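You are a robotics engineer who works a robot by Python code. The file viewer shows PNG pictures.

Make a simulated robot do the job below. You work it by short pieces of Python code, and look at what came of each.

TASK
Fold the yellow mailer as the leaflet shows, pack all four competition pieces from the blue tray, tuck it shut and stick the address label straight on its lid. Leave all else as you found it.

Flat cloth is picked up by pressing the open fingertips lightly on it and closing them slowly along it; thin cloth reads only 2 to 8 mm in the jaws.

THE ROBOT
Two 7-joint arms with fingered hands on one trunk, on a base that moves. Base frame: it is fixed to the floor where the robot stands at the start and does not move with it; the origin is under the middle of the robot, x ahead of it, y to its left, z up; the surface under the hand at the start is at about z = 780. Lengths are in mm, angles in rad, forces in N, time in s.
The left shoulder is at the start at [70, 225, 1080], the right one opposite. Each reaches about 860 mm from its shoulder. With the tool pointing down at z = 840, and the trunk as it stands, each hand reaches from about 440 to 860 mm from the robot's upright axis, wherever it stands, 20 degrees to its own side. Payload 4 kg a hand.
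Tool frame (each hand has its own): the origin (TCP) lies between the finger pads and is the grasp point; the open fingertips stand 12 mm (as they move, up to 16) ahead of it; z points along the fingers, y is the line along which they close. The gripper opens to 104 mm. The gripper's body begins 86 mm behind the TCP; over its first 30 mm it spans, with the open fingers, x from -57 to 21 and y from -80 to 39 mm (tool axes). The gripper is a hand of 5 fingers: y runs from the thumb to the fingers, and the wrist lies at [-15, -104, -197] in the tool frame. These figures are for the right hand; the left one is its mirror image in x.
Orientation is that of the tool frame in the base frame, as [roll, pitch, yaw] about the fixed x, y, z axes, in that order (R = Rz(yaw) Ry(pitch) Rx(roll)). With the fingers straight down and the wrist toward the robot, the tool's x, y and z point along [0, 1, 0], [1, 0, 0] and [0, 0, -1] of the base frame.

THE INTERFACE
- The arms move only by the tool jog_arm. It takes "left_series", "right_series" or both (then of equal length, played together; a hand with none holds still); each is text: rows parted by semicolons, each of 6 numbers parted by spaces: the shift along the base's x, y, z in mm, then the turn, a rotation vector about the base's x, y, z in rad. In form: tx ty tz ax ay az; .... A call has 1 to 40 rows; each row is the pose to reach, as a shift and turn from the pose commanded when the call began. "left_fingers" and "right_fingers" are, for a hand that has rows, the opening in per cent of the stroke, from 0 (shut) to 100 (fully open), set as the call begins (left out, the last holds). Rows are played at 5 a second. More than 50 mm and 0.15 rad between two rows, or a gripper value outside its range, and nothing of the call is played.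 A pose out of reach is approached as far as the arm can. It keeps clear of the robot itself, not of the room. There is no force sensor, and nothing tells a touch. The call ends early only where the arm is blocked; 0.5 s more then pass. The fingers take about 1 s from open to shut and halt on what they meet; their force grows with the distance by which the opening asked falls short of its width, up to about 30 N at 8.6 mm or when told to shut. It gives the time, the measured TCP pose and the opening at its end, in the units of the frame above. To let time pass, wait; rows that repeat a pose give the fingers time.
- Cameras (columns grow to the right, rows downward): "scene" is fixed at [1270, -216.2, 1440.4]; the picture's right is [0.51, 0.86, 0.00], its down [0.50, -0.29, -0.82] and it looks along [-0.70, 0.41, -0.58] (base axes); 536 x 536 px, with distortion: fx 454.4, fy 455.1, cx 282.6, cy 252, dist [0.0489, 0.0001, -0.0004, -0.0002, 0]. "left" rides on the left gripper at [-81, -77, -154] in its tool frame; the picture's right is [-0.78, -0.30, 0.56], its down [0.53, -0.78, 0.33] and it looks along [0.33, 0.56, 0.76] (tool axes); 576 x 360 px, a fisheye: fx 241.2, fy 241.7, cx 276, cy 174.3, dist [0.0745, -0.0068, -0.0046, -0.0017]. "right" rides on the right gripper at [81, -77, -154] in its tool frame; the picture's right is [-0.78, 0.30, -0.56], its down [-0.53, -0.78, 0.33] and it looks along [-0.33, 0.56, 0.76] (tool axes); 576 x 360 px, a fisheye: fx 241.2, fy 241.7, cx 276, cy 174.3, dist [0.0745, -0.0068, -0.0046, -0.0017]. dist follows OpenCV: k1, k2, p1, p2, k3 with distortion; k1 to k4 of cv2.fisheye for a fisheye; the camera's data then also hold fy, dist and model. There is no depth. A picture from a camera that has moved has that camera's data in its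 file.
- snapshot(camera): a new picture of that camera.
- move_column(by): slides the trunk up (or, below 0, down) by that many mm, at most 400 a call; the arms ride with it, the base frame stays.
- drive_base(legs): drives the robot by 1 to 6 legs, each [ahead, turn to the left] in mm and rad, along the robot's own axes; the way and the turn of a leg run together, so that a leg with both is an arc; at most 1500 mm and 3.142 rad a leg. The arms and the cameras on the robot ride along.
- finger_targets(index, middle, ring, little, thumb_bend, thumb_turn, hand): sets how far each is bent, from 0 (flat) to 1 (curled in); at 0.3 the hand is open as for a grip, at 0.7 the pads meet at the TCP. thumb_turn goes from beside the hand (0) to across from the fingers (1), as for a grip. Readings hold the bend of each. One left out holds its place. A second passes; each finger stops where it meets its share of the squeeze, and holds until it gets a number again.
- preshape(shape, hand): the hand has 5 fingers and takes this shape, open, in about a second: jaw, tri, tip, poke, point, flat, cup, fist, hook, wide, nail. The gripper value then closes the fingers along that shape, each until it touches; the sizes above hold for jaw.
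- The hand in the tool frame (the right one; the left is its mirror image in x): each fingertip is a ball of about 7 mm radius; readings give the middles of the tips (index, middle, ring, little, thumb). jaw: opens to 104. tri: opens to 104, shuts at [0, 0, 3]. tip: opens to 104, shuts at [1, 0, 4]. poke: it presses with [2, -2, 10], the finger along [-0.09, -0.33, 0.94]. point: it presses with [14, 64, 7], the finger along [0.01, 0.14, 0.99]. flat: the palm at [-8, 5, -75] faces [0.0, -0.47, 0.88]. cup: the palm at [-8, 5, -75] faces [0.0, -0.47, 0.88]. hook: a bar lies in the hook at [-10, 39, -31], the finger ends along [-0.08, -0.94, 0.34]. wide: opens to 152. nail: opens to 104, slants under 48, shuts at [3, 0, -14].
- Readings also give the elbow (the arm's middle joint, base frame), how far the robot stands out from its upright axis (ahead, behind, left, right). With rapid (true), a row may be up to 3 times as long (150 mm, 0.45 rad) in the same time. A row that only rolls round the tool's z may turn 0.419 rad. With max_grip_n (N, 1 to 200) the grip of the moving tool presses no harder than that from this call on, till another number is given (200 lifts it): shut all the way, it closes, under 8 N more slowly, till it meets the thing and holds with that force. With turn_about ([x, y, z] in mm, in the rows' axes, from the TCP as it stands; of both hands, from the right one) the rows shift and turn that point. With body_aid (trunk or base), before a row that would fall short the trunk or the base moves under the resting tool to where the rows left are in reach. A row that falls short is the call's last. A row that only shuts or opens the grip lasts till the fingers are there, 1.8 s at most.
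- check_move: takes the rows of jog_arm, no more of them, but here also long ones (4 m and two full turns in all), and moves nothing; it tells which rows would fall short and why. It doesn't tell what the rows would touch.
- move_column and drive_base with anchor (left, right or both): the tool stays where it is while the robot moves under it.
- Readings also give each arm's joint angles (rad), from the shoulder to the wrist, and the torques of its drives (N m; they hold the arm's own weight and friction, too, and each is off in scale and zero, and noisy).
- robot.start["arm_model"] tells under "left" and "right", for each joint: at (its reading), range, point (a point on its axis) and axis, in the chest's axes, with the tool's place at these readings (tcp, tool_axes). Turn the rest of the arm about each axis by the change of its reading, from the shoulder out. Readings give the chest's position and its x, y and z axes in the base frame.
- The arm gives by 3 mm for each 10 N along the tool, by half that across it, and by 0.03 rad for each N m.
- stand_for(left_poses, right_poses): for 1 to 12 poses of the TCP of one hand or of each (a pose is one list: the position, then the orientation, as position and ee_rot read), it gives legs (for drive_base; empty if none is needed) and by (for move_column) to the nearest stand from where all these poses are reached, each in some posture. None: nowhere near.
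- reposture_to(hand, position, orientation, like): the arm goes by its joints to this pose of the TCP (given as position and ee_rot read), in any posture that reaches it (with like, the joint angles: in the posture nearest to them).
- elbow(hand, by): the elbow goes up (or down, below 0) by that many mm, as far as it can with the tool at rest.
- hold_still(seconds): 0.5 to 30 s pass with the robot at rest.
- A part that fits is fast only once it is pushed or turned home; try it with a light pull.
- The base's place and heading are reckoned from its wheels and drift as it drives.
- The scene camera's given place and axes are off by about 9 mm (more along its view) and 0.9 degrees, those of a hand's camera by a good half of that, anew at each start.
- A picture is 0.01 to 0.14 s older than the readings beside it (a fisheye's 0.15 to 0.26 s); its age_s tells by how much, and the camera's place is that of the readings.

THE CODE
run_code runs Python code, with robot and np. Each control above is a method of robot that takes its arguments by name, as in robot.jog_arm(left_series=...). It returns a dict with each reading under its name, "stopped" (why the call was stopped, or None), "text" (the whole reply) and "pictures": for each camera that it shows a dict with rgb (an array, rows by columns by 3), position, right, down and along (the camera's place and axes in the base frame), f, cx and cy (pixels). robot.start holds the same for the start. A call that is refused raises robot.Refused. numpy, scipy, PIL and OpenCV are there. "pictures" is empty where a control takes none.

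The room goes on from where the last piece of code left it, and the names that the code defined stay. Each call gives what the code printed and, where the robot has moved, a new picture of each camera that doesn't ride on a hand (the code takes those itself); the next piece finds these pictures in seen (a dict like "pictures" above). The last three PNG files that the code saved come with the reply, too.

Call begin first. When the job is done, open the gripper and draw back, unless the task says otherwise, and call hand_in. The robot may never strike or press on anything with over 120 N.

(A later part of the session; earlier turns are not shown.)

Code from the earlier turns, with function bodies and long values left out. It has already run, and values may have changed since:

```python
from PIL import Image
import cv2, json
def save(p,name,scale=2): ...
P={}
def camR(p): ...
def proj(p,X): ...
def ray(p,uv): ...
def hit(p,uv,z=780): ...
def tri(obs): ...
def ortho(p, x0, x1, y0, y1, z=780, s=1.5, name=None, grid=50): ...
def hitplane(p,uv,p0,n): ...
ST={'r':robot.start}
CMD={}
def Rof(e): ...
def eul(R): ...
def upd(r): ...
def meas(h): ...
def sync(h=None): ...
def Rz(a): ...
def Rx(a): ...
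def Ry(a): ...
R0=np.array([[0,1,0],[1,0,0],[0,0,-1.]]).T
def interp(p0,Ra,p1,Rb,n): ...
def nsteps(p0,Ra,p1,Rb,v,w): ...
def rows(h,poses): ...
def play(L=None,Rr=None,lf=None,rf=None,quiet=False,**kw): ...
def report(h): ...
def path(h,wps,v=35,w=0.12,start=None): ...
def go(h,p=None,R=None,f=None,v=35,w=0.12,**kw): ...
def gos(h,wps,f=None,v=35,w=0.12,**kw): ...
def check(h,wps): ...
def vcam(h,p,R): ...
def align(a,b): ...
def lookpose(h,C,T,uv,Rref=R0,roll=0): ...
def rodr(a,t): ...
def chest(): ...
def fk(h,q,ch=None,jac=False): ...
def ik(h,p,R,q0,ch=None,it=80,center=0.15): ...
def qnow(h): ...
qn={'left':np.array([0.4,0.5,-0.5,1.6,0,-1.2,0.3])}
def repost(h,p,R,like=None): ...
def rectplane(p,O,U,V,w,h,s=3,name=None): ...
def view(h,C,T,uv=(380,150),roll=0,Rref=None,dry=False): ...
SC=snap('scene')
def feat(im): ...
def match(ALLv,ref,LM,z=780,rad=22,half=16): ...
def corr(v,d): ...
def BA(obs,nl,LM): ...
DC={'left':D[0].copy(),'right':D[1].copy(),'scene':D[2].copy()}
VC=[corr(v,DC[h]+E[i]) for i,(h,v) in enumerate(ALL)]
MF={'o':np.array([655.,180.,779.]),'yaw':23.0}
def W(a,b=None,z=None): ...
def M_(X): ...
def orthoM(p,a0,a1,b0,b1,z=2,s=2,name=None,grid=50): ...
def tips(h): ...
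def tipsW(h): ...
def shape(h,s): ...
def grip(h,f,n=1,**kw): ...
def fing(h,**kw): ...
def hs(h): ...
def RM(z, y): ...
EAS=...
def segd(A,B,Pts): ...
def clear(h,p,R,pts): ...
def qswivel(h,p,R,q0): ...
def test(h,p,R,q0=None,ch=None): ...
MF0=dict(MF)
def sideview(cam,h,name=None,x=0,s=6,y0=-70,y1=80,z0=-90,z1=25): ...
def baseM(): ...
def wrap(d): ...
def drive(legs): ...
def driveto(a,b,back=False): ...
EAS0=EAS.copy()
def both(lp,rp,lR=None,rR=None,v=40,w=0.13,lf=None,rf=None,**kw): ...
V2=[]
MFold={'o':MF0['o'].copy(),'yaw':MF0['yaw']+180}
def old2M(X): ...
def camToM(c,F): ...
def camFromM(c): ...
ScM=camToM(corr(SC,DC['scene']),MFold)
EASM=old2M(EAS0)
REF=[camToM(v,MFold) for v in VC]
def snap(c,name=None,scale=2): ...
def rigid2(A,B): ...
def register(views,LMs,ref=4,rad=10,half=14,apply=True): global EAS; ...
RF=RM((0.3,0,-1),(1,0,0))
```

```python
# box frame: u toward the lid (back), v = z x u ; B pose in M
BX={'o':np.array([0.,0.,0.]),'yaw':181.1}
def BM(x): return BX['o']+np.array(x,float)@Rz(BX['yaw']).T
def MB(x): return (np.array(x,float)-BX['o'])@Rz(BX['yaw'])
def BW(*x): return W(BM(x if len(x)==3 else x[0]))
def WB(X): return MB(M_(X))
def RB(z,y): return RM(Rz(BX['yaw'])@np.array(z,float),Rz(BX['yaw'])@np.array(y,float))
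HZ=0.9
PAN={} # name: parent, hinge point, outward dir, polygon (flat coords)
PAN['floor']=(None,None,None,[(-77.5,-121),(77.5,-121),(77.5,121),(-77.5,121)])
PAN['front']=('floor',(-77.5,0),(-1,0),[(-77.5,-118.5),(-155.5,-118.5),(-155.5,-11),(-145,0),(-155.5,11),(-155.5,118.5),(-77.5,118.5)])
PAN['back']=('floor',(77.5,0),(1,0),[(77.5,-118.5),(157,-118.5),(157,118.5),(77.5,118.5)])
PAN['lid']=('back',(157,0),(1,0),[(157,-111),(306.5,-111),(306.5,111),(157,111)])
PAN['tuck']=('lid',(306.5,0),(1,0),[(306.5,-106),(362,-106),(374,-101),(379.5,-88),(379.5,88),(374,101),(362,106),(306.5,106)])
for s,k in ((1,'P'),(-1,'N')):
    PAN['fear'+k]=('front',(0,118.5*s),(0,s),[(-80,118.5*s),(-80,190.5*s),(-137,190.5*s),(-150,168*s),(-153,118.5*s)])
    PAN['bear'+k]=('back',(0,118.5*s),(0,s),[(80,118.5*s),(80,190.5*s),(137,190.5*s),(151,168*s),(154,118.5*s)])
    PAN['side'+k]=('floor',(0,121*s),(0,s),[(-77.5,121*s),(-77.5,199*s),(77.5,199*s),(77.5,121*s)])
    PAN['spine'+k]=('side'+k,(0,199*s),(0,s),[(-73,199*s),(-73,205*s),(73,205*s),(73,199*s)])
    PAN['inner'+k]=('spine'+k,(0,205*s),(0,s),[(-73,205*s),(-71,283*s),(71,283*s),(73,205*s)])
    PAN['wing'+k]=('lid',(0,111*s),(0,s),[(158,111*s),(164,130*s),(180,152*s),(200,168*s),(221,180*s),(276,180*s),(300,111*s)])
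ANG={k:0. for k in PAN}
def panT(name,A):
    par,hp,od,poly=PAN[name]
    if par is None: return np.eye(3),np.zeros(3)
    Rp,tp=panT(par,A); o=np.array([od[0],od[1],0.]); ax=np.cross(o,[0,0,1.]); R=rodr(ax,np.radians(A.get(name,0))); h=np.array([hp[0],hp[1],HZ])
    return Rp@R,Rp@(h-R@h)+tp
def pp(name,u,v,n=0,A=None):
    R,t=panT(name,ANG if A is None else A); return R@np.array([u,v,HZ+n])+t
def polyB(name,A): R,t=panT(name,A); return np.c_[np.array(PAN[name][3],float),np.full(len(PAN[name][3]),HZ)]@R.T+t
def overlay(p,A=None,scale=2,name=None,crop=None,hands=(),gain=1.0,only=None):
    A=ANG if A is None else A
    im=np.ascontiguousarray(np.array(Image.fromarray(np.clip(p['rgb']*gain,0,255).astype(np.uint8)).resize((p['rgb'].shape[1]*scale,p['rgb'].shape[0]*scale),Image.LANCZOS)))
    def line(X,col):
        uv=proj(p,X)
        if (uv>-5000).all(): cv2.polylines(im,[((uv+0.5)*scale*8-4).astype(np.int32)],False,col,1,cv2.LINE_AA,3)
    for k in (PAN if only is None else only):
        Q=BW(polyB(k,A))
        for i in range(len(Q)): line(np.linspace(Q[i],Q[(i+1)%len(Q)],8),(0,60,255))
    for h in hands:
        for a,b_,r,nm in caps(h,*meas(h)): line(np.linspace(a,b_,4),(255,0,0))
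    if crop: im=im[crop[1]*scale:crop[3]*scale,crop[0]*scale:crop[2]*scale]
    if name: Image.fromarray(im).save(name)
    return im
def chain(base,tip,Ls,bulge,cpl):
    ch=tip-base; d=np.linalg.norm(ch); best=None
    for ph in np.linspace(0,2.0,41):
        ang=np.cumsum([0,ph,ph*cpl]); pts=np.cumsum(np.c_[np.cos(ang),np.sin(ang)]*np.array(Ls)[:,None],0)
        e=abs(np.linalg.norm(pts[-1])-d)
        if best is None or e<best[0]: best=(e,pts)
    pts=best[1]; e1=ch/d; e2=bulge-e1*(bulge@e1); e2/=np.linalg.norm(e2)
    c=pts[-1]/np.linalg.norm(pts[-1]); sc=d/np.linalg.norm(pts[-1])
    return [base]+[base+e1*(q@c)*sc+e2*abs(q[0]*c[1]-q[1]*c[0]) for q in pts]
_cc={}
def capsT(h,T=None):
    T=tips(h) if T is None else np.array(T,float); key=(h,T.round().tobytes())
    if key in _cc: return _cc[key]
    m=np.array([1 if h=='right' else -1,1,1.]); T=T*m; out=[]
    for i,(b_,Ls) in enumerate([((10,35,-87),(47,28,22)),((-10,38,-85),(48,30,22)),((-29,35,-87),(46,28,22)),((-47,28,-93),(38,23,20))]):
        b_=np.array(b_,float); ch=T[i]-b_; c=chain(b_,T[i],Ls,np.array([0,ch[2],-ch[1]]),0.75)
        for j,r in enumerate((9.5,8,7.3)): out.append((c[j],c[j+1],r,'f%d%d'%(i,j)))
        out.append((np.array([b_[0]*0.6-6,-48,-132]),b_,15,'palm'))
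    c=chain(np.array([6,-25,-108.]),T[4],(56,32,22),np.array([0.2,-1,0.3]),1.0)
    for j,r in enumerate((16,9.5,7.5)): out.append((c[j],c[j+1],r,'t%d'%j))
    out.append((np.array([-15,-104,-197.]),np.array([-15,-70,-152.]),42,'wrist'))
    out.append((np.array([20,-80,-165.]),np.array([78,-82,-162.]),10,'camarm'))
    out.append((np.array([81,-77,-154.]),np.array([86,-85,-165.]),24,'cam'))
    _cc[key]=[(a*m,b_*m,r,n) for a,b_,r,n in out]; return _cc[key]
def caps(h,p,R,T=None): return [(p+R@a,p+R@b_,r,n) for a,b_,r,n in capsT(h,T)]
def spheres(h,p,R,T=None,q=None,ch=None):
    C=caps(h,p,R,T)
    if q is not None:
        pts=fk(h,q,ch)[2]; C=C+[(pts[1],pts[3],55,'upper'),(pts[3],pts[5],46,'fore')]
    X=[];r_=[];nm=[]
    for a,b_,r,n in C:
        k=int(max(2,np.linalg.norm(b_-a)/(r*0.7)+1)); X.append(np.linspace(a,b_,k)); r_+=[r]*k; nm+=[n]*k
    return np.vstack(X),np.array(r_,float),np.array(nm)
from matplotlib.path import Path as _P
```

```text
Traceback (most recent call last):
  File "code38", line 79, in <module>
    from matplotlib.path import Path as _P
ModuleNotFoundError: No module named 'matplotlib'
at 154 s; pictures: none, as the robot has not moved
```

```python
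def polyd(poly,Q):
    poly=np.array(poly,float); A=poly; B=np.roll(poly,-1,0); D_=B-A
    t=np.clip(((Q[:,None]-A)*D_).sum(2)/(D_*D_).sum(1),0,1); d=np.linalg.norm(Q[:,None]-(A+t[...,None]*D_),axis=2).min(1)
    c=((A[:,1]>Q[:,1:2])!=(B[:,1]>Q[:,1:2]))&(Q[:,0:1]<A[:,0]+(Q[:,1:2]-A[:,1])*D_[:,0]/np.where(D_[:,1]==0,1e-9,D_[:,1]))
    return np.where(c.sum(1)%2==1,0,d)
TABLE=[(377,-665),(-216.7,-620),(-121,665),(497,620)]
def gaps(h,p,R,A=None,T=None,q=None,thr=15,other=None,ch=None):
    A=ANG if A is None else A
    X,r,nm=spheres(h,p,R,T,q,ch); XB=WB(X); out={}
    for k in PAN:
        Rp,tp=panT(k,A); Lc=(XB-tp)@Rp
        d=np.hypot(polyd(PAN[k][3],Lc[:,:2]),Lc[:,2]-HZ)-r-0.9; i=d.argmin()
        if d[i]<thr: out[k]=(str(nm[i]),round(float(d[i]),1))
    XM=M_(X); d=np.hypot(polyd(TABLE,XM[:,:2]),np.maximum(0,np.maximum(XM[:,2],-90-XM[:,2])))-r; i=d.argmin()
    if d[i]<thr: out['table']=(str(nm[i]),round(float(d[i]),1))
    d=np.linalg.norm(XM[:,None]-EASM[None],axis=2).min(1)-r-8; i=d.argmin()
    if d[i]<30: out['easel']=(str(nm[i]),round(float(d[i]),1))
    if other is not None:
        X2,r2,n2=other; d=np.linalg.norm(X[:,None]-X2[None],axis=2)-r[:,None]-r2[None]; i,j=np.unravel_index(d.argmin(),d.shape)
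        if d[i,j]<30: out['hand']=(str(nm[i]),str(n2[j]),round(float(d[i,j]),1))
    return out
def mir(T,h): return np.array(T,float)*[1 if h=='right' else -1,1,1]
TP={'point':[[14.0,65.1,-0.4],[-10.4,-7.4,-55.9],[-25.4,-10.5,-57.8],[-38.3,-10.4,-61.8],[19.5,32.7,-27.8]],
    'poke':[[1.7,3.6,4.4],[-8.7,-3.0,-41.4],[-25.4,-7.4,-49.8],[-38.6,-9.6,-54.7],[10.9,-0.3,-39.1]],
    'jaw':[[5.9,58.4,3.1],[-10.5,59.0,4.0],[-29.0,58.6,-0.3],[-43.2,57.0,-19.1],[-0.7,-59.3,1.4]],
    'jaw0':[[6,7,4],[-11,7,4],[-27,8,0],[-42,10,-12],[0,-8,3]]}
def at(tipB,R,tipT): return BW(np.array(tipB,float))-R@np.array(tipT,float),R
def chz(z):
    cp,cR=chest(); cp=cp.copy(); cp[2]=z; return cp,cR
def plan(h,poses,As=None,T=None,ch=None,q0=None,other=None,thr=12):
    q=qn[h] if q0 is None else q0
    for i,(p,R) in enumerate(poses):
        q,e,pts,m=ik(h,p,R,q,ch,it=50)
        print(i,'e%.0f m%.2f'%(e,m),'elb',M_(pts[3]).round(),'wr',M_(pts[5]).round(),gaps(h,p,R,As[i] if As else None,T,q,thr,other,ch))
    return q
# box frame now: u toward the robot, v toward the robot's right
def backpose(th,rho,v=85,al=32,off=8.2):
    t=np.radians(th); r=np.array([np.cos(t),0,np.sin(t)]); n=np.array([-np.sin(t),0,np.cos(t)])
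    R=RB(np.cos(np.radians(al))*np.array([0,-1.,0])+np.sin(np.radians(al))*n,-r)
    return at(np.array([77.5,v,HZ])+rho*r-off*n,R,TP['point'][0])
BK=[(0,124),(15,124),(30,115),(45,100),(60,95),(90,95),(120,95)]
pin=at((0,-140,9),RB((0,0.45,-1),(0,1,0)),mir(TP['poke'],'left')[0])
for z in (1080,1160):
    ch=chz(z); print('chest',z)
    qL=plan('left',[pin]*3,[{'back':t} for t in (0,90,120)],mir(TP['poke'],'left'),ch)
    plan('right',[backpose(*x) for x in BK],[{'back':x[0]} for x in BK],TP['point'],ch,other=spheres('left',*pin,mir(TP['poke'],'left'),qL,ch))
```

```text
chest 1080
0 e0 m0.53 elb [-298.  351.  131.] wr [ 11. 322. 148.] {'sideN': ('f02', -0.1), 'table': ('f02', 1.7)}
1 e0 m0.54 elb [-298.  352.  133.] wr [ 11. 322. 148.] {'sideN': ('f02', -0.1), 'table': ('f02', 1.7)}
2 e0 m0.54 elb [-298.  353.  134.] wr [ 11. 322. 148.] {'sideN': ('f02', -0.1), 'wingN': ('palm', -8.1), 'table': ('f02', 1.7)}
0 e0 m0.32 elb [-644. -257.    3.] wr [-366. -244. -136.] {'lid': ('f02', -0.0), 'wingP': ('t1', 9.4), 'table': ('f01', 9.7)}
1 e0 m0.40 elb [-689. -284.   28.] wr [-392. -244.  -55.] {'lid': ('f02', 0.0), 'wingP': ('t1', 9.4)}
2 e0 m0.22 elb [-663. -389.   32.] wr [-388. -244.   25.] {'lid': ('f02', 0.0), 'wingP': ('t1', 9.4)}
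3 e0 m0.06 elb [-645. -331.    7.] wr [-360. -244.   95.] {'lid': ('f02', 0.0), 'wingP': ('t1', 9.4)}
4 e30 m0.02 elb [-570. -291.  -23.] wr [-316. -241.  150.] {'back': ('f02', 9.3), 'lid': ('f02', 0.0), 'wingP': ('t1', 9.4)}
5 e0 m0.16 elb [-366. -279.   -1.] wr [-210. -241.  265.] {'back': ('f02', 9.3), 'lid': ('f02', 0.0), 'wingP': ('t1', 9.4)}
6 e36 m0.02 elb [-266. -274.   69.] wr [ -60. -238.  299.] {'back': ('f02', 9.3), 'lid': ('f02', 0.0), 'wingP': ('t1', 9.4)}
chest 1160
0 e0 m0.56 elb [-297.  328.  191.] wr [ 11. 322. 148.] {'sideN': ('f02', -0.1), 'table': ('f02', 1.7)}
1 e0 m0.55 elb [-297.  328.  190.] wr [ 11. 322. 148.] {'sideN': ('f02', -0.1), 'table': ('f02', 1.7)}
2 e0 m0.55 elb [-297.  327.  190.] wr [ 11. 322. 148.] {'sideN': ('f02', -0.1), 'wingN': ('palm', -8.1), 'table': ('f02', 1.7)}
0 e0 m0.29 elb [-601. -249.   67.] wr [-366. -244. -136.] {'lid': ('f02', -0.0), 'wingP': ('t1', 9.4), 'table': ('f01', 9.7)}
1 e0 m0.33 elb [-664. -262.   93.] wr [-392. -244.  -55.] {'lid': ('f02', 0.0), 'wingP': ('t1', 9.4)}
2 e0 m0.49 elb [-681. -311.  104.] wr [-388. -244.   25.] {'lid': ('f02', 0.0), 'wingP': ('t1', 9.4)}
3 e0 m0.29 elb [-636. -388.   98.] wr [-360. -244.   95.] {'lid': ('f02', 0.0), 'wingP': ('t1', 9.4)}
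4 e0 m0.17 elb [-612. -315.   71.] wr [-324. -243.  162.] {'back': ('f02', 9.3), 'lid': ('f02', 0.0), 'wingP': ('t1', 9.4)}
5 e0 m0.28 elb [-437. -275.   56.] wr [-210. -241.  265.] {'back': ('f02', 9.3), 'lid': ('f02', 0.0), 'wingP': ('t1', 9.4)}
6 e0 m0.06 elb [-304. -296.  116.] wr [ -59. -238.  299.] {'back': ('f02', 9.3), 'lid': ('f02', 0.0), 'wingP': ('t1', 9.4)}
at 154 s; pictures: none, as the robot has not moved
```

```python
def mingap(h,p,R,As,T,q=None,ch=None,skip=('f02',),other=None,skipP=()):
    X,r,nm=spheres(h,p,R,T,q,ch); k=~np.isin(nm,skip); XB=WB(X[k]); rr=r[k]; m=(XB[:,2]-rr).min() if True else 99
    XM=M_(X[k]); m=(np.hypot(polyd(TABLE,XM[:,:2]),np.maximum(0,XM[:,2]))-rr).min()
    for A in As:
        for n_ in PAN:
            if n_ in skipP: continue
            Rp,tp=panT(n_,A); Lc=(XB-tp)@Rp
            m=min(m,(np.hypot(polyd(PAN[n_][3],Lc[:,:2]),Lc[:,2]-HZ)-rr-0.9).min())
    m=min(m,(np.linalg.norm(XM[:,None]-EASM[None],axis=2).min(1)-rr-20).min())
    if other is not None: m=min(m,(np.linalg.norm(X[:,None]-other[0][None],axis=2)-r[:,None]-other[1][None]).min()-10)
    return m
def Rypr(h,yaw,lean,sup):
    # tool down, fingers ahead; yaw inward (deg), lean = fingers raised forward, sup = thumb side (camera) rolled up
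    s=-1 if h=='left' else 1
    return Rz(MF['yaw']+s*yaw)@Ry(-lean)@Rx(s*sup)@R0
def search(h,tipB,T,As,ch=None,ti=0,yaws=range(0,121,20),leans=range(-20,41,20),sups=range(-20,61,20),n=6,skip=('f02','f01'),other=None):
    out=[]
    for y in yaws:
        for l in leans:
            for s in sups:
                p,R=at(tipB,Rypr(h,y,l,s),T[ti]); g=mingap(h,p,R,As,T,skip=skip,other=other)
                if g<0: continue
                q,e,pts,m=ik(h,p,R,qn[h],ch,it=35)
                if e>1 or m<0.12: continue
                out.append((round(mingap(h,p,R,As,T,q,ch,skip=skip,other=other),1),y,l,s,round(m,2)))
    out.sort(reverse=True); print(out[:n]); return out
ch=chz(1160)
for tipB in [(0,-20,9),(-30,-40,9)]:
    search('left',tipB,mir(TP['poke'],'left'),[{'back':100}],ch)
def backpose(th,rho,psi,lag=0,v=75,al=35,off=8.2):
    t=np.radians(th); r=np.array([np.cos(t),0,np.sin(t)]); n=np.array([-np.sin(t),0,np.cos(t)])
    t2=np.radians(th-lag); r2=np.array([np.cos(t2),0,np.sin(t2)]); n2=np.array([-np.sin(t2),0,np.cos(t2)])
    l=np.array([0,-1.,0]); ps=np.radians(psi); l2=l*np.cos(ps)+r2*np.sin(ps); y2=l*np.sin(ps)-r2*np.cos(ps)
    R=RB(np.cos(np.radians(al))*l2+np.sin(np.radians(al))*n2,y2)
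    return at(np.array([77.5,v,HZ])+rho*r-off*n,R,TP['point'][0])
BK=[(0,126,10),(15,124,20),(30,115,25),(45,100,30),(60,95,35),(90,95,35,10),(120,95,35,25)]
plan('right',[backpose(*x) for x in BK],[{'back':x[0]} for x in BK],TP['point'],ch);
```

```text
[(np.float64(8.2), 60, 40, 20, np.float64(0.75)), (np.float64(6.6), 80, 40, 0, np.float64(0.79)), (np.float64(-1.8), 100, 40, 0, np.float64(0.23)), (np.float64(-7.9), 120, 20, -20, np.float64(0.58)), (np.float64(-23.5), 60, 0, 40, np.float64(0.47)), (np.float64(-31.4), 20, -20, 40, np.float64(0.57))]
[(np.float64(3.2), 40, 0, 40, np.float64(0.64)), (np.float64(2.1), 100, 20, -20, np.float64(0.86)), (np.float64(0.2), 120, 20, -20, np.float64(0.49)), (np.float64(0.1), 60, 40, 20, np.float64(0.71)), (np.float64(-9.0), 100, 20, 0, np.float64(0.44)), (np.float64(-15.7), 120, 0, 0, np.float64(0.28))]
0 e0 m0.34 elb [-576. -264.   59.] wr [-341. -253. -144.] {'lid': ('f02', -0.0), 'wingP': ('t1', 11.0), 'table': ('f00', 7.7)}
1 e0 m0.41 elb [-609. -286.   68.] wr [-336. -275.  -78.] {'lid': ('f02', 0.0), 'wingP': ('t1', 11.0), 'table': ('f00', 5.2)}
2 e0 m0.47 elb [-620. -305.   73.] wr [-324. -284.  -21.] {'lid': ('f02', 0.0), 'wingP': ('t1', 11.0), 'table': ('f00', 6.6)}
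3 e0 m0.53 elb [-603. -327.   69.] wr [-298. -291.   22.] {'lid': ('f02', 0.0), 'wingP': ('t1', 11.0), 'table': ('palm', 6.3)}
4 e0 m0.57 elb [-579. -349.   66.] wr [-273. -296.   59.] {'back': ('f02', 8.7), 'lid': ('f02', 0.0), 'wingP': ('t1', 11.0)}
5 e0 m0.50 elb [-512. -400.   72.] wr [-224. -295.  127.] {'back': ('f02', 7.6), 'lid': ('f02', -0.0)}
6 e0 m0.45 elb [-447. -389.   73.] wr [-163. -294.  155.] {'back': ('f02', 5.2), 'lid': ('f02', -0.0)}
at 154 s; pictures: none, as the robot has not moved
```

```python
def status(h,A=None):
    other=spheres('right' if h=='left' else 'left',*meas('right' if h=='left' else 'left'),None,qnow('right' if h=='left' else 'left'))
    r=ST['r']; print(h,'tipB',WB(tipsW(h)[0]).round(1),'thumbB',WB(tipsW(h)[4]).round(1),'q',np.round(qnow(h),2),'elb',M_(r[h+'_elbow']).round(),gaps(h,*meas(h),A,None,qnow(h),8,other))
def pathgaps(h,wps,A=None,T=None,thr=5):
    worst={}
    for p,R in path(h,wps,20,0.1):
        for k,v in gaps(h,p,R,A,T,None,thr).items():
            if k not in worst or v[-1]<worst[k][-1]: worst[k]=v
    return worst
def sgo(h,wps,allow=(),v=40,w=0.13,A=None,thr=4,f=None,**kw):
    g={k:x for k,x in pathgaps(h,wps,A,thr=thr).items() if k not in allow and x[-1]<thr}
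    if g: print('NOT MOVED, gaps',g); raise RuntimeError('gap')
    r=robot.check_move(**{h+'_series':rows(h,[(CMD[h][0] if wp[0] is None else np.array(wp[0],float),CMD[h][1] if wp[1] is None else wp[1]) for wp in wps])})
    if 'fall short' in r['text']: print('NOT MOVED',r['text'][:400]); raise RuntimeError('reach')
    return gos(h,wps,v=v,w=w,f=f,**kw)
def column_to(z,anchor=None):
    kw={'anchor':anchor} if anchor else {}
    r=upd(robot.move_column(by=float(z-chest()[0][2]),**kw)); sync(); print('column',r['chest position'],r['stopped'])
go('left',W(-20,120,300),RF)
shape('left','poke'); shape('right','point')
column_to(1160)
Rpin=Rypr('left',70,35,10)
sgo('left',[at((0,-10,60),Rpin,tips('left')[0]),at((0,-10,18),Rpin,tips('left')[0])])
status('left'); hs('left')
def Fest(h):
    J=fk(h,qnow(h),None,True)[3]; return J,np.array(ST['r'][h+'_joint torques'])
def force(h,tau0):
    J,tau=Fest(h); Jv=J[:3]/1000
    return np.linalg.lstsq(Jv.T,-(tau-tau0),rcond=None)[0]@Rz(MF['yaw'])
tau0=Fest('left')[1]
for k in range(7):
    go('left',CMD['left'][0]-[0,0,2],quiet=True)
    print(k,'cmd tip z',WB(CMD['left'][0]+CMD['left'][1]@np.array([-1.7,3.6,4.4]))[2].round(1),'tip',WB(tipsW('left')[0]),'tcp err',meas('left')[0]-CMD['left'][0],tips('left')[0],'F',force('left',tau0))
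```

```text
left t 155.9 pos [ 650.1   88.2 1078. ] err [ 0.4  -1.66 -1.3 ] rot err [0.003, -0.002, -0.0] w 103.5 elb [1021.9, -26.2, 1069.9]
column [1126.5, 431.5, 1162.4] None
left t 164.3 pos [597.2 183.9 799.9] err [ 0.89 -1.15  0.25] rot err [0.007, 0.004, 0.002] w 0.2 elb [984.0, 16.6, 929.0]
left tipB [  0.5 -11.4  18.3] thumbB [  6.  -40.1  52.7] q [ 0.66  0.4  -0.65  1.1   1.94 -1.08 -1.33] elb [-315.  293.  150.] {}
left poke 0.2 [0.71, 0.93, 0.95, 0.96, 1.0, 1.0] [[-1.9, 0.5, 3.6], [8.1, -3.9, -46.8], [25.5, -6.6, -55.3], [37.1, -8.0, -61.1], [-5.7, -3.1, -41.3]]
0 cmd tip z 17.1 tip [  0.59 -11.62  14.48] tcp err [ 1.09 -1.35 -1.55] [-1.9  0.5  3.6] F [ 0.32 -0.92 -0.81]
1 cmd tip z 15.1 tip [ -1.23 -10.78  12.98] tcp err [-0.91 -1.15 -1.05] [-1.9  0.5  3.6] F [-1.98  1.15 -0.21]
2 cmd tip z 13.1 tip [  0.58 -10.45  12.18] tcp err [ 0.69 -0.25  0.15] [-1.9  0.5  3.6] F [-1.34  1.12  0.06]
3 cmd tip z 11.1 tip [ -0.44 -11.26   9.08] tcp err [-0.01 -1.35 -0.95] [-1.9  0.5  3.6] F [-1.32  1.52  0.56]
4 cmd tip z 9.1 tip [  0.19 -10.     9.47] tcp err [0.19 0.05 1.45] [-1.9  0.5  3.6] F [-1.81  0.95  2.35]
5 cmd tip z 7.1 tip [  0.81 -10.32   8.47] tcp err [ 0.89 -0.05  2.45] [-1.9  0.5  3.6] F [-0.31  1.4   4.35]
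6 cmd tip z 5.1 tip [  0.76 -10.15   6.92] tcp err [ 1.29 -1.15  3.15] [-2.1  1.4  4.6] F [-1.6   2.43  5.8 ]
at 169 s; pictures: scene
```

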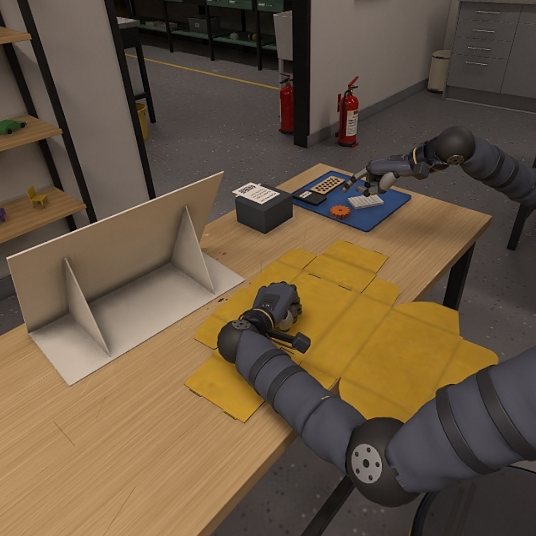

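```python
go('left',CMD['left'][0]-[0,0,3],quiet=True); print(force('left',tau0))
p0,R0_=backpose(0,128,10,off=22)
side=Rz(MF['yaw'])@np.array([-15,-170,0.])
sgo('right',[(p0+side+[0,0,200],Rypr('right',50,40,30)),(p0+side+[0,0,60],R0_),(p0+side,R0_)])
status('right')
sgo('right',[(p0,R0_)],v=25)
status('right'); hs('right')
overlay(snap('right'),name='r.png',hands=['right']); overlay(snap('scene'),name='s.png',hands=['right','left']);
```

```text
[-2.73  0.79 10.05]
right t 174.8 pos [787.6 527.8 747.8] err [1.58 1.24 0.84] rot err [-0.002, 0.002, -0.004] w 0.0 elb [1015.7, 722.6, 847.5]
right tipB [228.4 245.  -20.7] thumbB [255.2 275.9 -32.6] q [-0.26  0.26  0.06  1.03  2.51 -1.68 -0.41] elb [-564. -369.   68.] {}
right t 176.7 pos [826.4 359.2 744.1] err [ 2.15 -1.03 -2.86] rot err [-0.0, 0.005, -0.003] w 0.0 elb [1043.4, 639.2, 836.7]
right tipB [210.   72.9 -24.3] thumbB [236.7 103.9 -36.2] q [-0.25  0.   -0.08  1.11  2.35 -1.44 -0.54] elb [-564. -281.   57.] {}
right point 0.0 [0.28, 1.0, 1.0, 1.0, 0.99, 0.87] [[12.9, 62.5, 0.1], [-9.6, -6.9, -57.4], [-23.2, -10.0, -61.9], [-37.6, -10.8, -66.4], [18.1, 30.8, -27.9]]
at 177 s; pictures: scene, r.png, s.png
```

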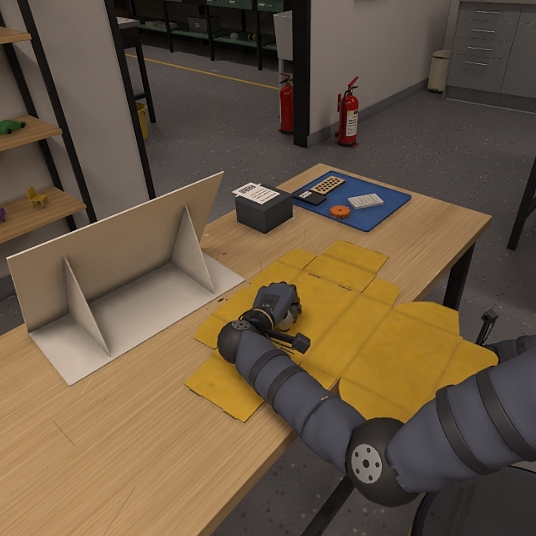

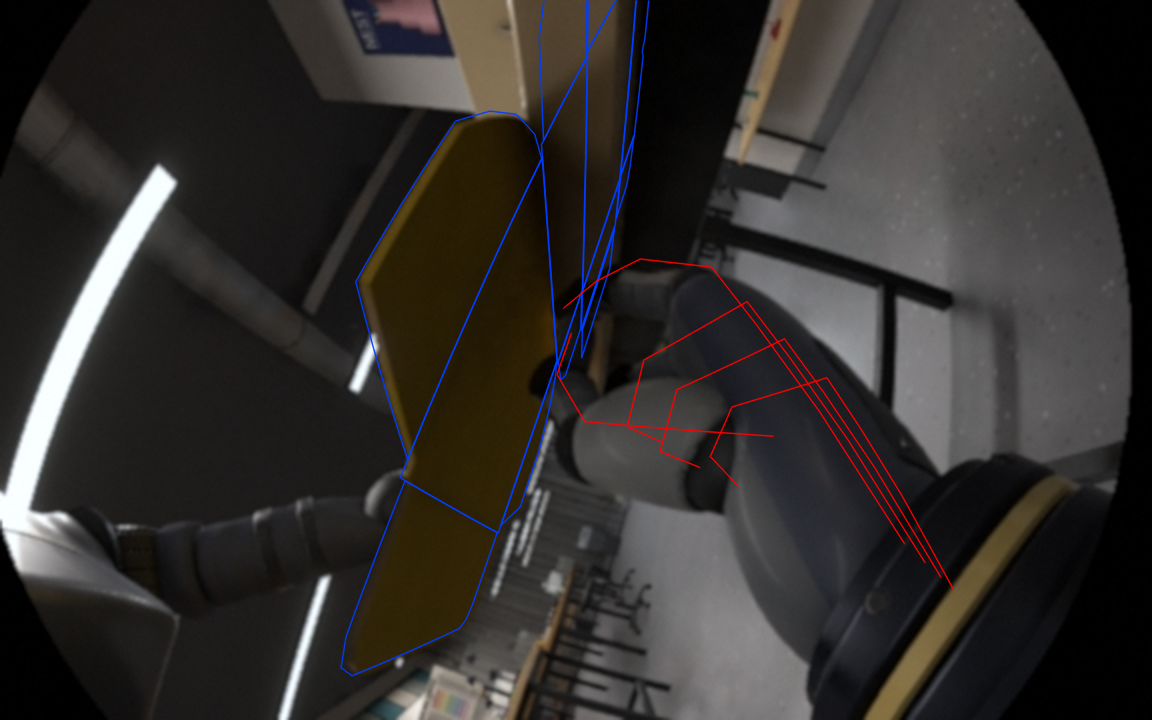

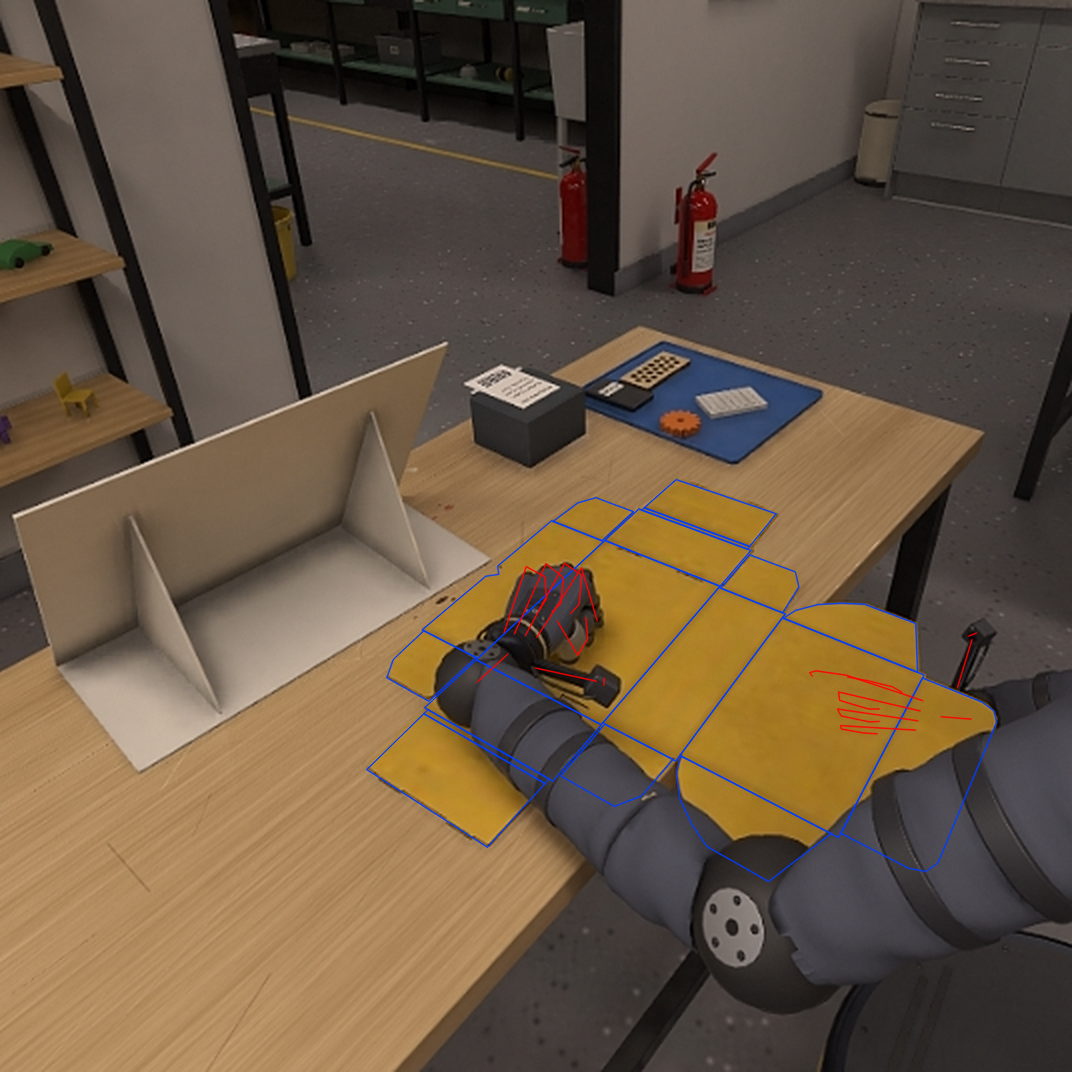

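```python
TP['point']=tips('right').tolist()
BKt=np.array([(0,127,10,0),(15,124,20,0),(30,116,25,0),(45,104,30,0),(60,97,35,0),(90,95,35,10),(120,95,35,25),(150,95,35,50)],float)
def bk(th,off=8.5,**kw): return backpose(th,*[np.interp(th,BKt[:,0],BKt[:,i]) for i in (1,2,3)],off=off,**kw)
tr0=Fest('right')[1]
play(Rr=[bk(t) for t in np.arange(0,46,5)]); print(force('right',tr0),force('left',tau0))
s1=overlay(snap('scene'),{'back':45},crop=(150,200,536,500))
play(Rr=[bk(t) for t in np.arange(40,9,-5)]); upd(robot.hold_still(seconds=1))
s2=overlay(snap('scene'),{'back':30},crop=(150,200,536,500))
Image.fromarray(np.hstack([s1,s2])).save('s.png')
overlay(snap('right'),{'back':30},name='r.png');
```

```text
right t 179.2 pos [756.2 360.4 879.9] err [ 1.12  0.99 -1.18] rot err [0.004, -0.004, 0.006] w 96.1 elb [1018.6, 768.5, 867.3]
[-0.68  8.7  -4.86] [0.71 0.77 8.12]
right t 181.1 pos [818.1 365.9 791.4] err [ 2.19  0.25 -2.43] rot err [0.006, -0.001, 0.003] w 0.0 elb [1067.5, 675.5, 846.3]
at 182 s; pictures: scene, s.png, r.png
```

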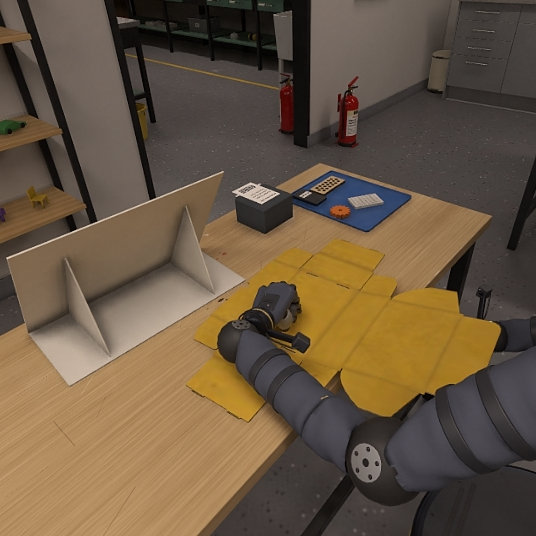

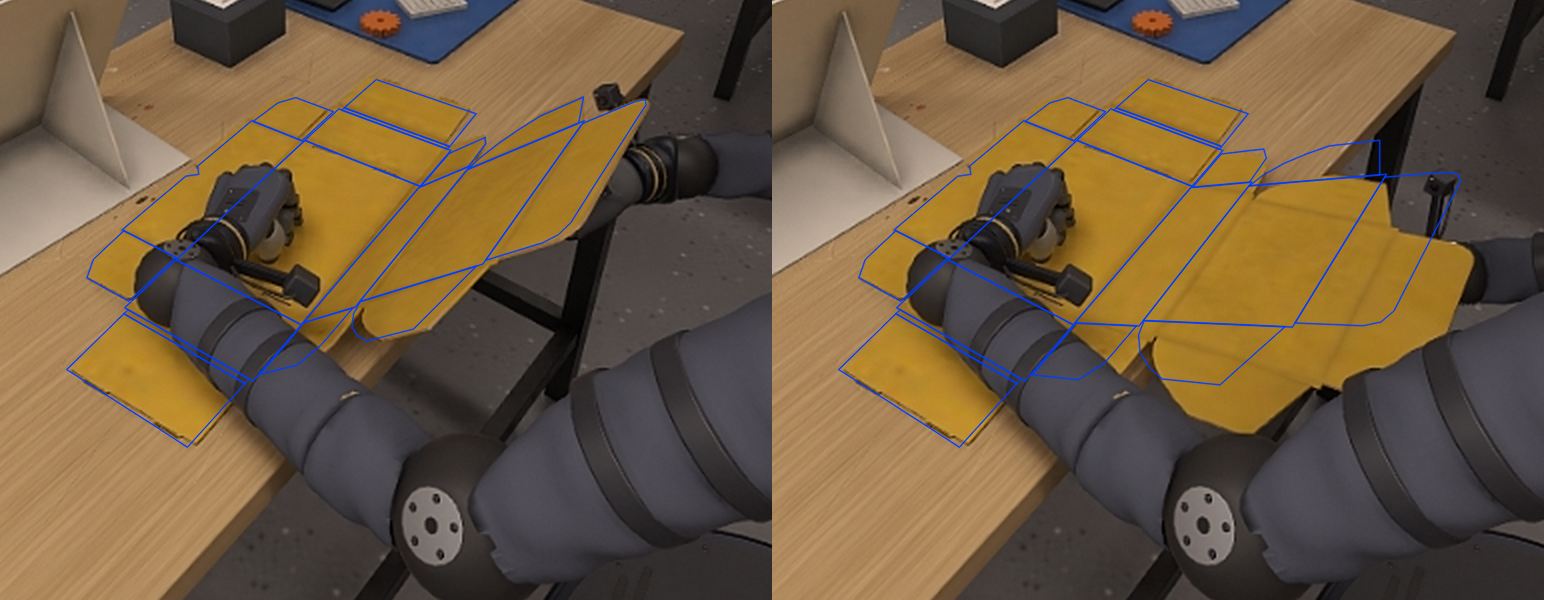

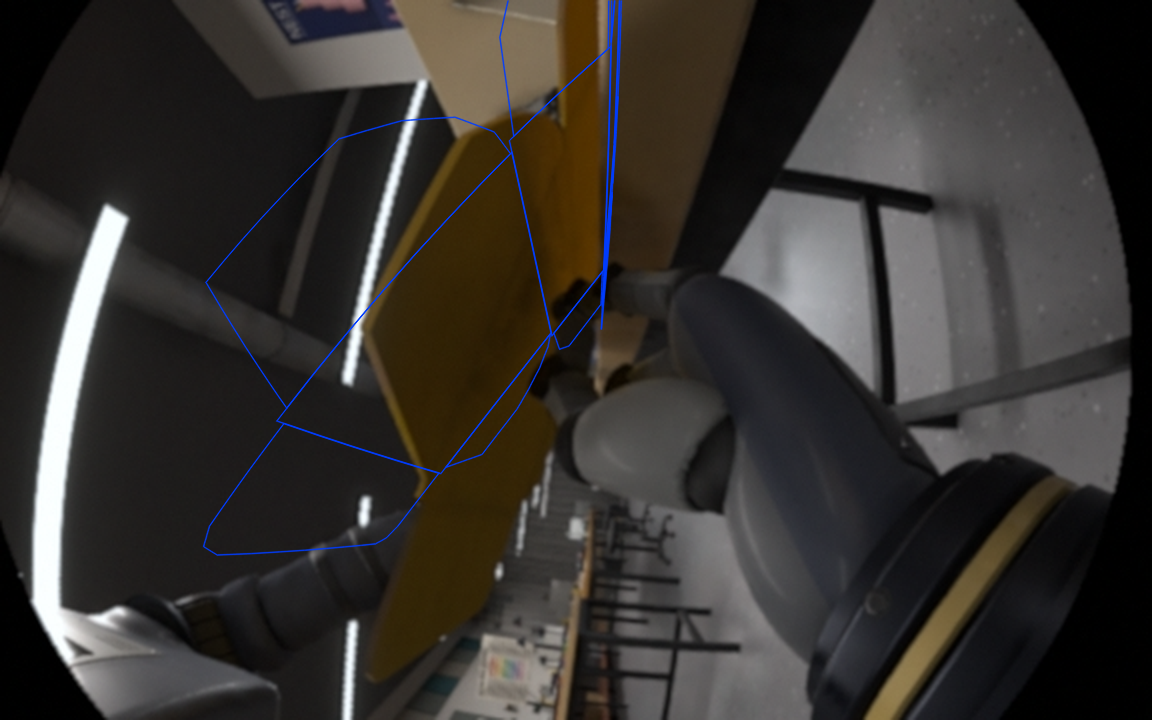

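```python
from scipy.optimize import minimize
def masks(p):
    f=p['rgb'].astype(np.float32)+2; yl=(f[...,1]-f[...,2])/(f[...,1]+f[...,2]); lum=f.mean(2)
    y=np.clip((yl-0.27)/0.16,0,1)*(lum>18)
    hand=np.zeros(y.shape,np.uint8)
    for h in ('left','right'):
        X,r,nm=spheres(h,*meas(h),None,qnow(h)); d=np.linalg.norm(X-p['position'],axis=1); uv=proj(p,X)
        for (u,v),rr,dd in zip(uv,r,d):
            if u>-1000 and dd>rr+5: cv2.circle(hand,(int(u),int(v)),int(p['f']*(rr+8)/dd*1.15+1),1,-1)
    sat=(f.max(2)-f.min(2))/f.max(2)
    unk=((hand>0)&(y<0.5))|(lum<9)
    return y,unk
def shot(c):
    p=snap(c); p['y'],p['unk']=masks(p); return p
def rendermask(p,A):
    m=np.zeros(p['y'].shape,np.uint8)
    for k in PAN:
        Q=BW(polyB(k,A)); n=1 if p['model']!='fisheye' else 4
        Q=np.vstack([np.linspace(Q[i],Q[(i+1)%len(Q)],n+1)[:-1] for i in range(len(Q))]); uv=proj(p,Q); uv=uv[uv[:,0]>-5000]
        if len(uv)>2: cv2.fillPoly(m,[(np.clip(uv,-2000,3000)*16).astype(np.int32)],255,cv2.LINE_AA,4)
    return m.astype(np.float32)/255
def fit(ps,keys,pose=True,apply=True,rounds=5,step0=8):
    A=dict(ANG); old=(BX['o'].copy(),BX['yaw'])
    for p in ps:
        if 'wgt' not in p: p['wgt']=(1-2*p['y'])*(~p['unk'])
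    x=np.array([A[k] for k in keys]+([BX['o'][0],BX['o'][1],BX['yaw']] if pose else []),float)
    sc=np.array([1.]*len(keys)+([1,1,0.4] if pose else []))
    def setx(x):
        for k,v in zip(keys,x): A[k]=float(v)
        if pose: BX['o']=np.array([x[-3],x[-2],old[0][2]]); BX['yaw']=float(x[-1])
    def cost(x): setx(x); return sum((rendermask(p,A)*p['wgt']).sum() for p in ps)
    c=cost(x); st=step0
    for r_ in range(rounds):
        for rep in range(3):
            imp=False
            for i in range(len(x)):
                for s in (1,-1):
                    while True:
                        y=x.copy(); y[i]+=s*st*sc[i]; cy=cost(y)
                        if cy<c-1: x,c=y,cy; imp=True
                        else: break
            if not imp: break
        st/=2
    setx(x); print('fit',{k:round(A[k],1) for k in keys},BX['o'].round(1),round(BX['yaw'],1))
    if apply: ANG.update(A)
    else: BX['o'],BX['yaw']=old
    return A
ANG['back']=10
s=shot('scene'); fit([s],['back','lid'])
for t in (90,100,110): print(t,gaps('left',*meas('left'),{'back':t},None,qnow('left'),15))
play(Rr=[bk(t) for t in np.arange(15,101,5)]); upd(robot.hold_still(seconds=2)); print(force('left',tau0))
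ANG['back']=100; s=shot('scene'); fit([s],['back','lid']); s1=overlay(s,crop=(150,130,536,500))
play(Rr=[bk(t) for t in np.arange(95,29,-5)]); upd(robot.hold_still(seconds=1))
ANG['back']=55; s=shot('scene'); fit([s],['back','lid']); s2=overlay(s,crop=(150,130,536,500))
Image.fromarray(np.hstack([s1,s2])).save('s.png')
```

```text
fit {'back': 11.0, 'lid': 1.0} [ 2.5 -2.5  0. ] 182.7
90 {'floor': ('f02', -0.8), 'bearN': ('cam', 4.8), 'wingN': ('cam', -5.3), 'table': ('f02', 1.0)}
100 {'floor': ('f02', -0.8), 'bearN': ('camarm', 14.8), 'wingN': ('camarm', 3.9), 'table': ('f02', 1.0)}
110 {'floor': ('f02', -0.8), 'bearN': ('wrist', 10.4), 'wingN': ('wrist', -0.8), 'table': ('f02', 1.0)}
right t 186.1 pos [635.4 327.4 927.9] err [ 2.65 -0.07 -1.59] rot err [-0.003, -0.003, 0.007] w 95.9 elb [834.3, 814.9, 946.1]
[ 1.16 -0.01  7.92]
fit {'back': 99.0, 'lid': -1.0} [ 4. -2.  0.] 183.3
right t 191.4 pos [777.3 373.8 848.9] err [-0.42  0.14 -2.61] rot err [-0.0, 0.001, -0.001] w 95.9 elb [1042.9, 736.4, 854.3]
fit {'back': 63.0, 'lid': 0.0} [ 2.5 -3.   0. ] 182.5
at 192 s; pictures: scene, s.png
```

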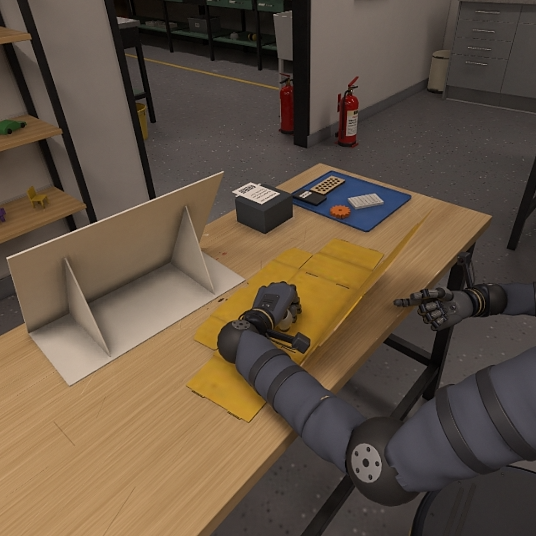

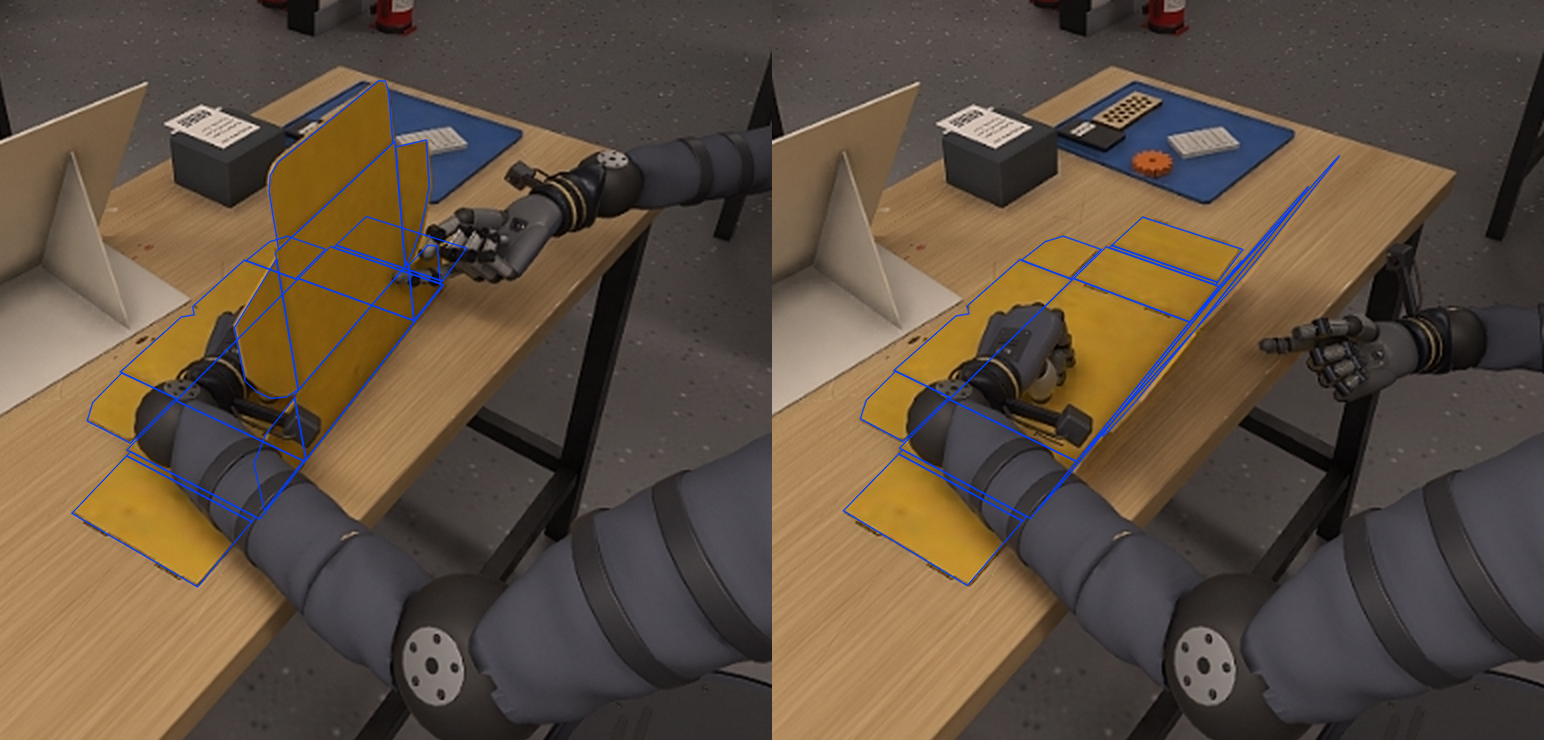

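```python
s=P['scene']
TRAY=M_(hit(s,[(735/2,463/2),(823/2,393/2),(663/2,342/2)],788)); TRAY=np.vstack([TRAY,TRAY[0]+TRAY[2]-TRAY[1]])[:,:2]; print(TRAY)
BLK=M_(hit(s,[(473/2,443/2),(530/2,467/2),(584/2,433/2)],779.3)); BLK=np.vstack([BLK,BLK[0]+BLK[2]-BLK[1]])[:,:2]; print(BLK)
FOOT=np.array([(421,373.5),(234,402),(169,-12),(356,-40)])
def footgap(A=None):
    A=ANG if A is None else A; Q=[]
    for k in PAN:
        q=BM(polyB(k,A)); Q+= [np.linspace(q[i],q[(i+1)%len(q)],10) for i in range(len(q))]
    Q=np.vstack(Q); low=Q[Q[:,2]<25][:,:2]
    return [round(polyd(o,low).min()) for o in (FOOT,TRAY,BLK)]+[round(np.linalg.norm(Q[:,None]-EASM[None],axis=2).min())]
B0=(BX['o'].copy(),BX['yaw'])
CP=np.array([(0,2.5,-3),(10,-70,-10),(25,-100,-20),(50,-115,-40),(70,-125,-70),(90,-130,-85),(110,-125,-85),(130,-110,-75),(150,-105,-60),(177.5,-105,-45)])
def setphi(ph): BX['o']=np.array([np.interp(ph,CP[:,0],CP[:,1]),np.interp(ph,CP[:,0],CP[:,2]),0]); BX['yaw']=B0[1]+ph
for ph in range(0,181,10): setphi(ph); print(ph,footgap())
Tj=mir(TP['jaw'],'left')
ch=chz(1220); q=qn['left']
for ph in (0,10,30,60,90,105):
    setphi(ph); p,R=BW(-15,35,12),RB((0,0,-1),(0,1,0)); q=plan('left',[(p,R)],None,Tj,ch,q)
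print()
for ph in (100,130,160,177):
    setphi(ph); p,R=BW(8,25,12),RB((0,0,-1),(1,0,0)); q=plan('left',[(p,R)],None,Tj,ch,q)
BX['o'],BX['yaw']=B0[0].copy(),B0[1]
```

```text
[[  24.25 -347.66]
 [   6.96 -591.7 ]
 [ 299.53 -614.7 ]
 [ 316.83 -370.66]]
[[ 362.03 -201.66]
 [ 255.42 -197.53]
 [ 246.41 -311.75]
 [ 353.02 -315.88]]
0 [11, 62, 101, 27]
10 [78, 67, 153, 108]
20 [86, 67, 157, 129]
30 [82, 59, 144, 136]
40 [69, 59, 121, 129]
50 [59, 82, 111, 119]
60 [58, 104, 116, 110]
70 [72, 132, 118, 108]
80 [33, 160, 112, 109]
90 [19, 181, 113, 80]
100 [22, 202, 139, 55]
110 [17, 222, 180, 60]
120 [13, 225, 221, 51]
130 [34, 205, 250, 36]
140 [67, 187, 278, 74]
150 [106, 160, 303, 88]
160 [149, 134, 309, 74]
170 [178, 96, 288, 84]
180 [198, 51, 261, 92]
0 e0 m0.52 elb [-247.  202.  252.] wr [ 29.  68. 209.] {'floor': ('f12', -1.1), 'wingN': ('fore', 11.0), 'table': ('f12', 0.7)}
0 e0 m0.72 elb [-292.  265.  218.] wr [-56.  64. 209.] {'floor': ('f12', -1.1), 'table': ('f12', 0.7)}
0 e0 m0.78 elb [-321.  283.  200.] wr [-115.   51.  209.] {'floor': ('f12', -1.1), 'table': ('f12', 0.7)}
0 e0 m0.69 elb [-348.  253.  169.] wr [-168.    4.  209.] {'floor': ('f12', -1.1), 'table': ('f12', 0.7)}
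0 e0 m0.51 elb [-369.  195.  146.] wr [-201.  -58.  209.] {'floor': ('f12', -1.1), 'table': ('f12', 0.7)}
0 e0 m0.38 elb [-381.  167.  140.] wr [-201.  -77.  209.] {'floor': ('f12', -1.1), 'table': ('f12', 0.7)}

0 e0 m0.75 elb [-286.  272.  227.] wr [-109.   18.  209.] {'floor': ('f12', -1.1), 'back': ('f12', 4.4), 'table': ('f12', 0.7)}
0 e0 m0.79 elb [-314.  284.  207.] wr [-146.   23.  209.] {'floor': ('f12', -1.1), 'back': ('f12', 4.4), 'table': ('f12', 0.7)}
0 e0 m0.73 elb [-346.  277.  179.] wr [-185.   13.  209.] {'floor': ('f12', -1.1), 'back': ('f12', 4.4), 'table': ('f12', 0.7)}
0 e0 m0.57 elb [-358.  260.  165.] wr [-201.   -4.  209.] {'floor': ('f12', -1.1), 'back': ('f12', 4.4), 'table': ('f12', 0.7)}
at 192 s; pictures: none, as the robot has not moved
```

```python
PARKR=(W(-120,-520,300),Rypr('right',0,20,0)); PARKL=(W(-100,420,330),Rypr('left',0,20,0))
sgo('right',[(CMD['right'][0]+Rz(MF['yaw'])@np.array([-10,-200,120.]),None),PARKR])
sgo('left',[(CMD['left'][0]+Rz(MF['yaw'])@np.array([15,0,60.]),None)],allow=('floor','table'))
column_to(1220)
sgo('left',[(BW(-15,35,90),RB((0,0,-1),(0,1,0)))])
shape('left','jaw'); hs('left')
sgo('left',[(BW(-15,35,20),None)])
def touch(h,d,step=1.5,n=12,Fmax=5,verbose=True):
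    d=np.array(d,float); d/=np.linalg.norm(d); t0=Fest(h)[1]; dw=Rz(MF['yaw'])@d; f0=tips(h).copy()
    for k in range(n):
        go(h,CMD[h][0]+dw*step,quiet=True); F=force(h,t0); f=-(F@d)
        if verbose: print(k,'cmdM',M_(CMD[h][0]).round(1),'F',F.round(1),'dtips',np.abs(tips(h)-f0).max(1).round(1))
        if f>Fmax: break
    return f
touch('left',(0,0,-1),Fmax=6)
print(WB(tipsW('left')))
s=shot('scene'); fit([s],['back','lid']); overlay(s,name='s.png',crop=(150,130,536,500));
```

```text
NOT MOVED, gaps {'table': ('palm', 1.3)}
Traceback (most recent call last):
  File "code46", line 3, in <module>
    sgo('right',[(CMD['right'][0]+Rz(MF['yaw'])@np.array([-10,-200,120.]),None),PARKR])
    ~~~^^^^^^^^^^^^^^^^^^^^^^^^^^^^^^^^^^^^^^^^^^^^^^^^^^^^^^^^^^^^^^^^^^^^^^^^^^^^^^^^
  File "code41", line 13, in sgo
    if g: print('NOT MOVED, gaps',g); raise RuntimeError('gap')
                                      ^^^^^^^^^^^^^^^^^^^^^^^^^
RuntimeError: gap
at 192 s; pictures: none, as the robot has not moved
```

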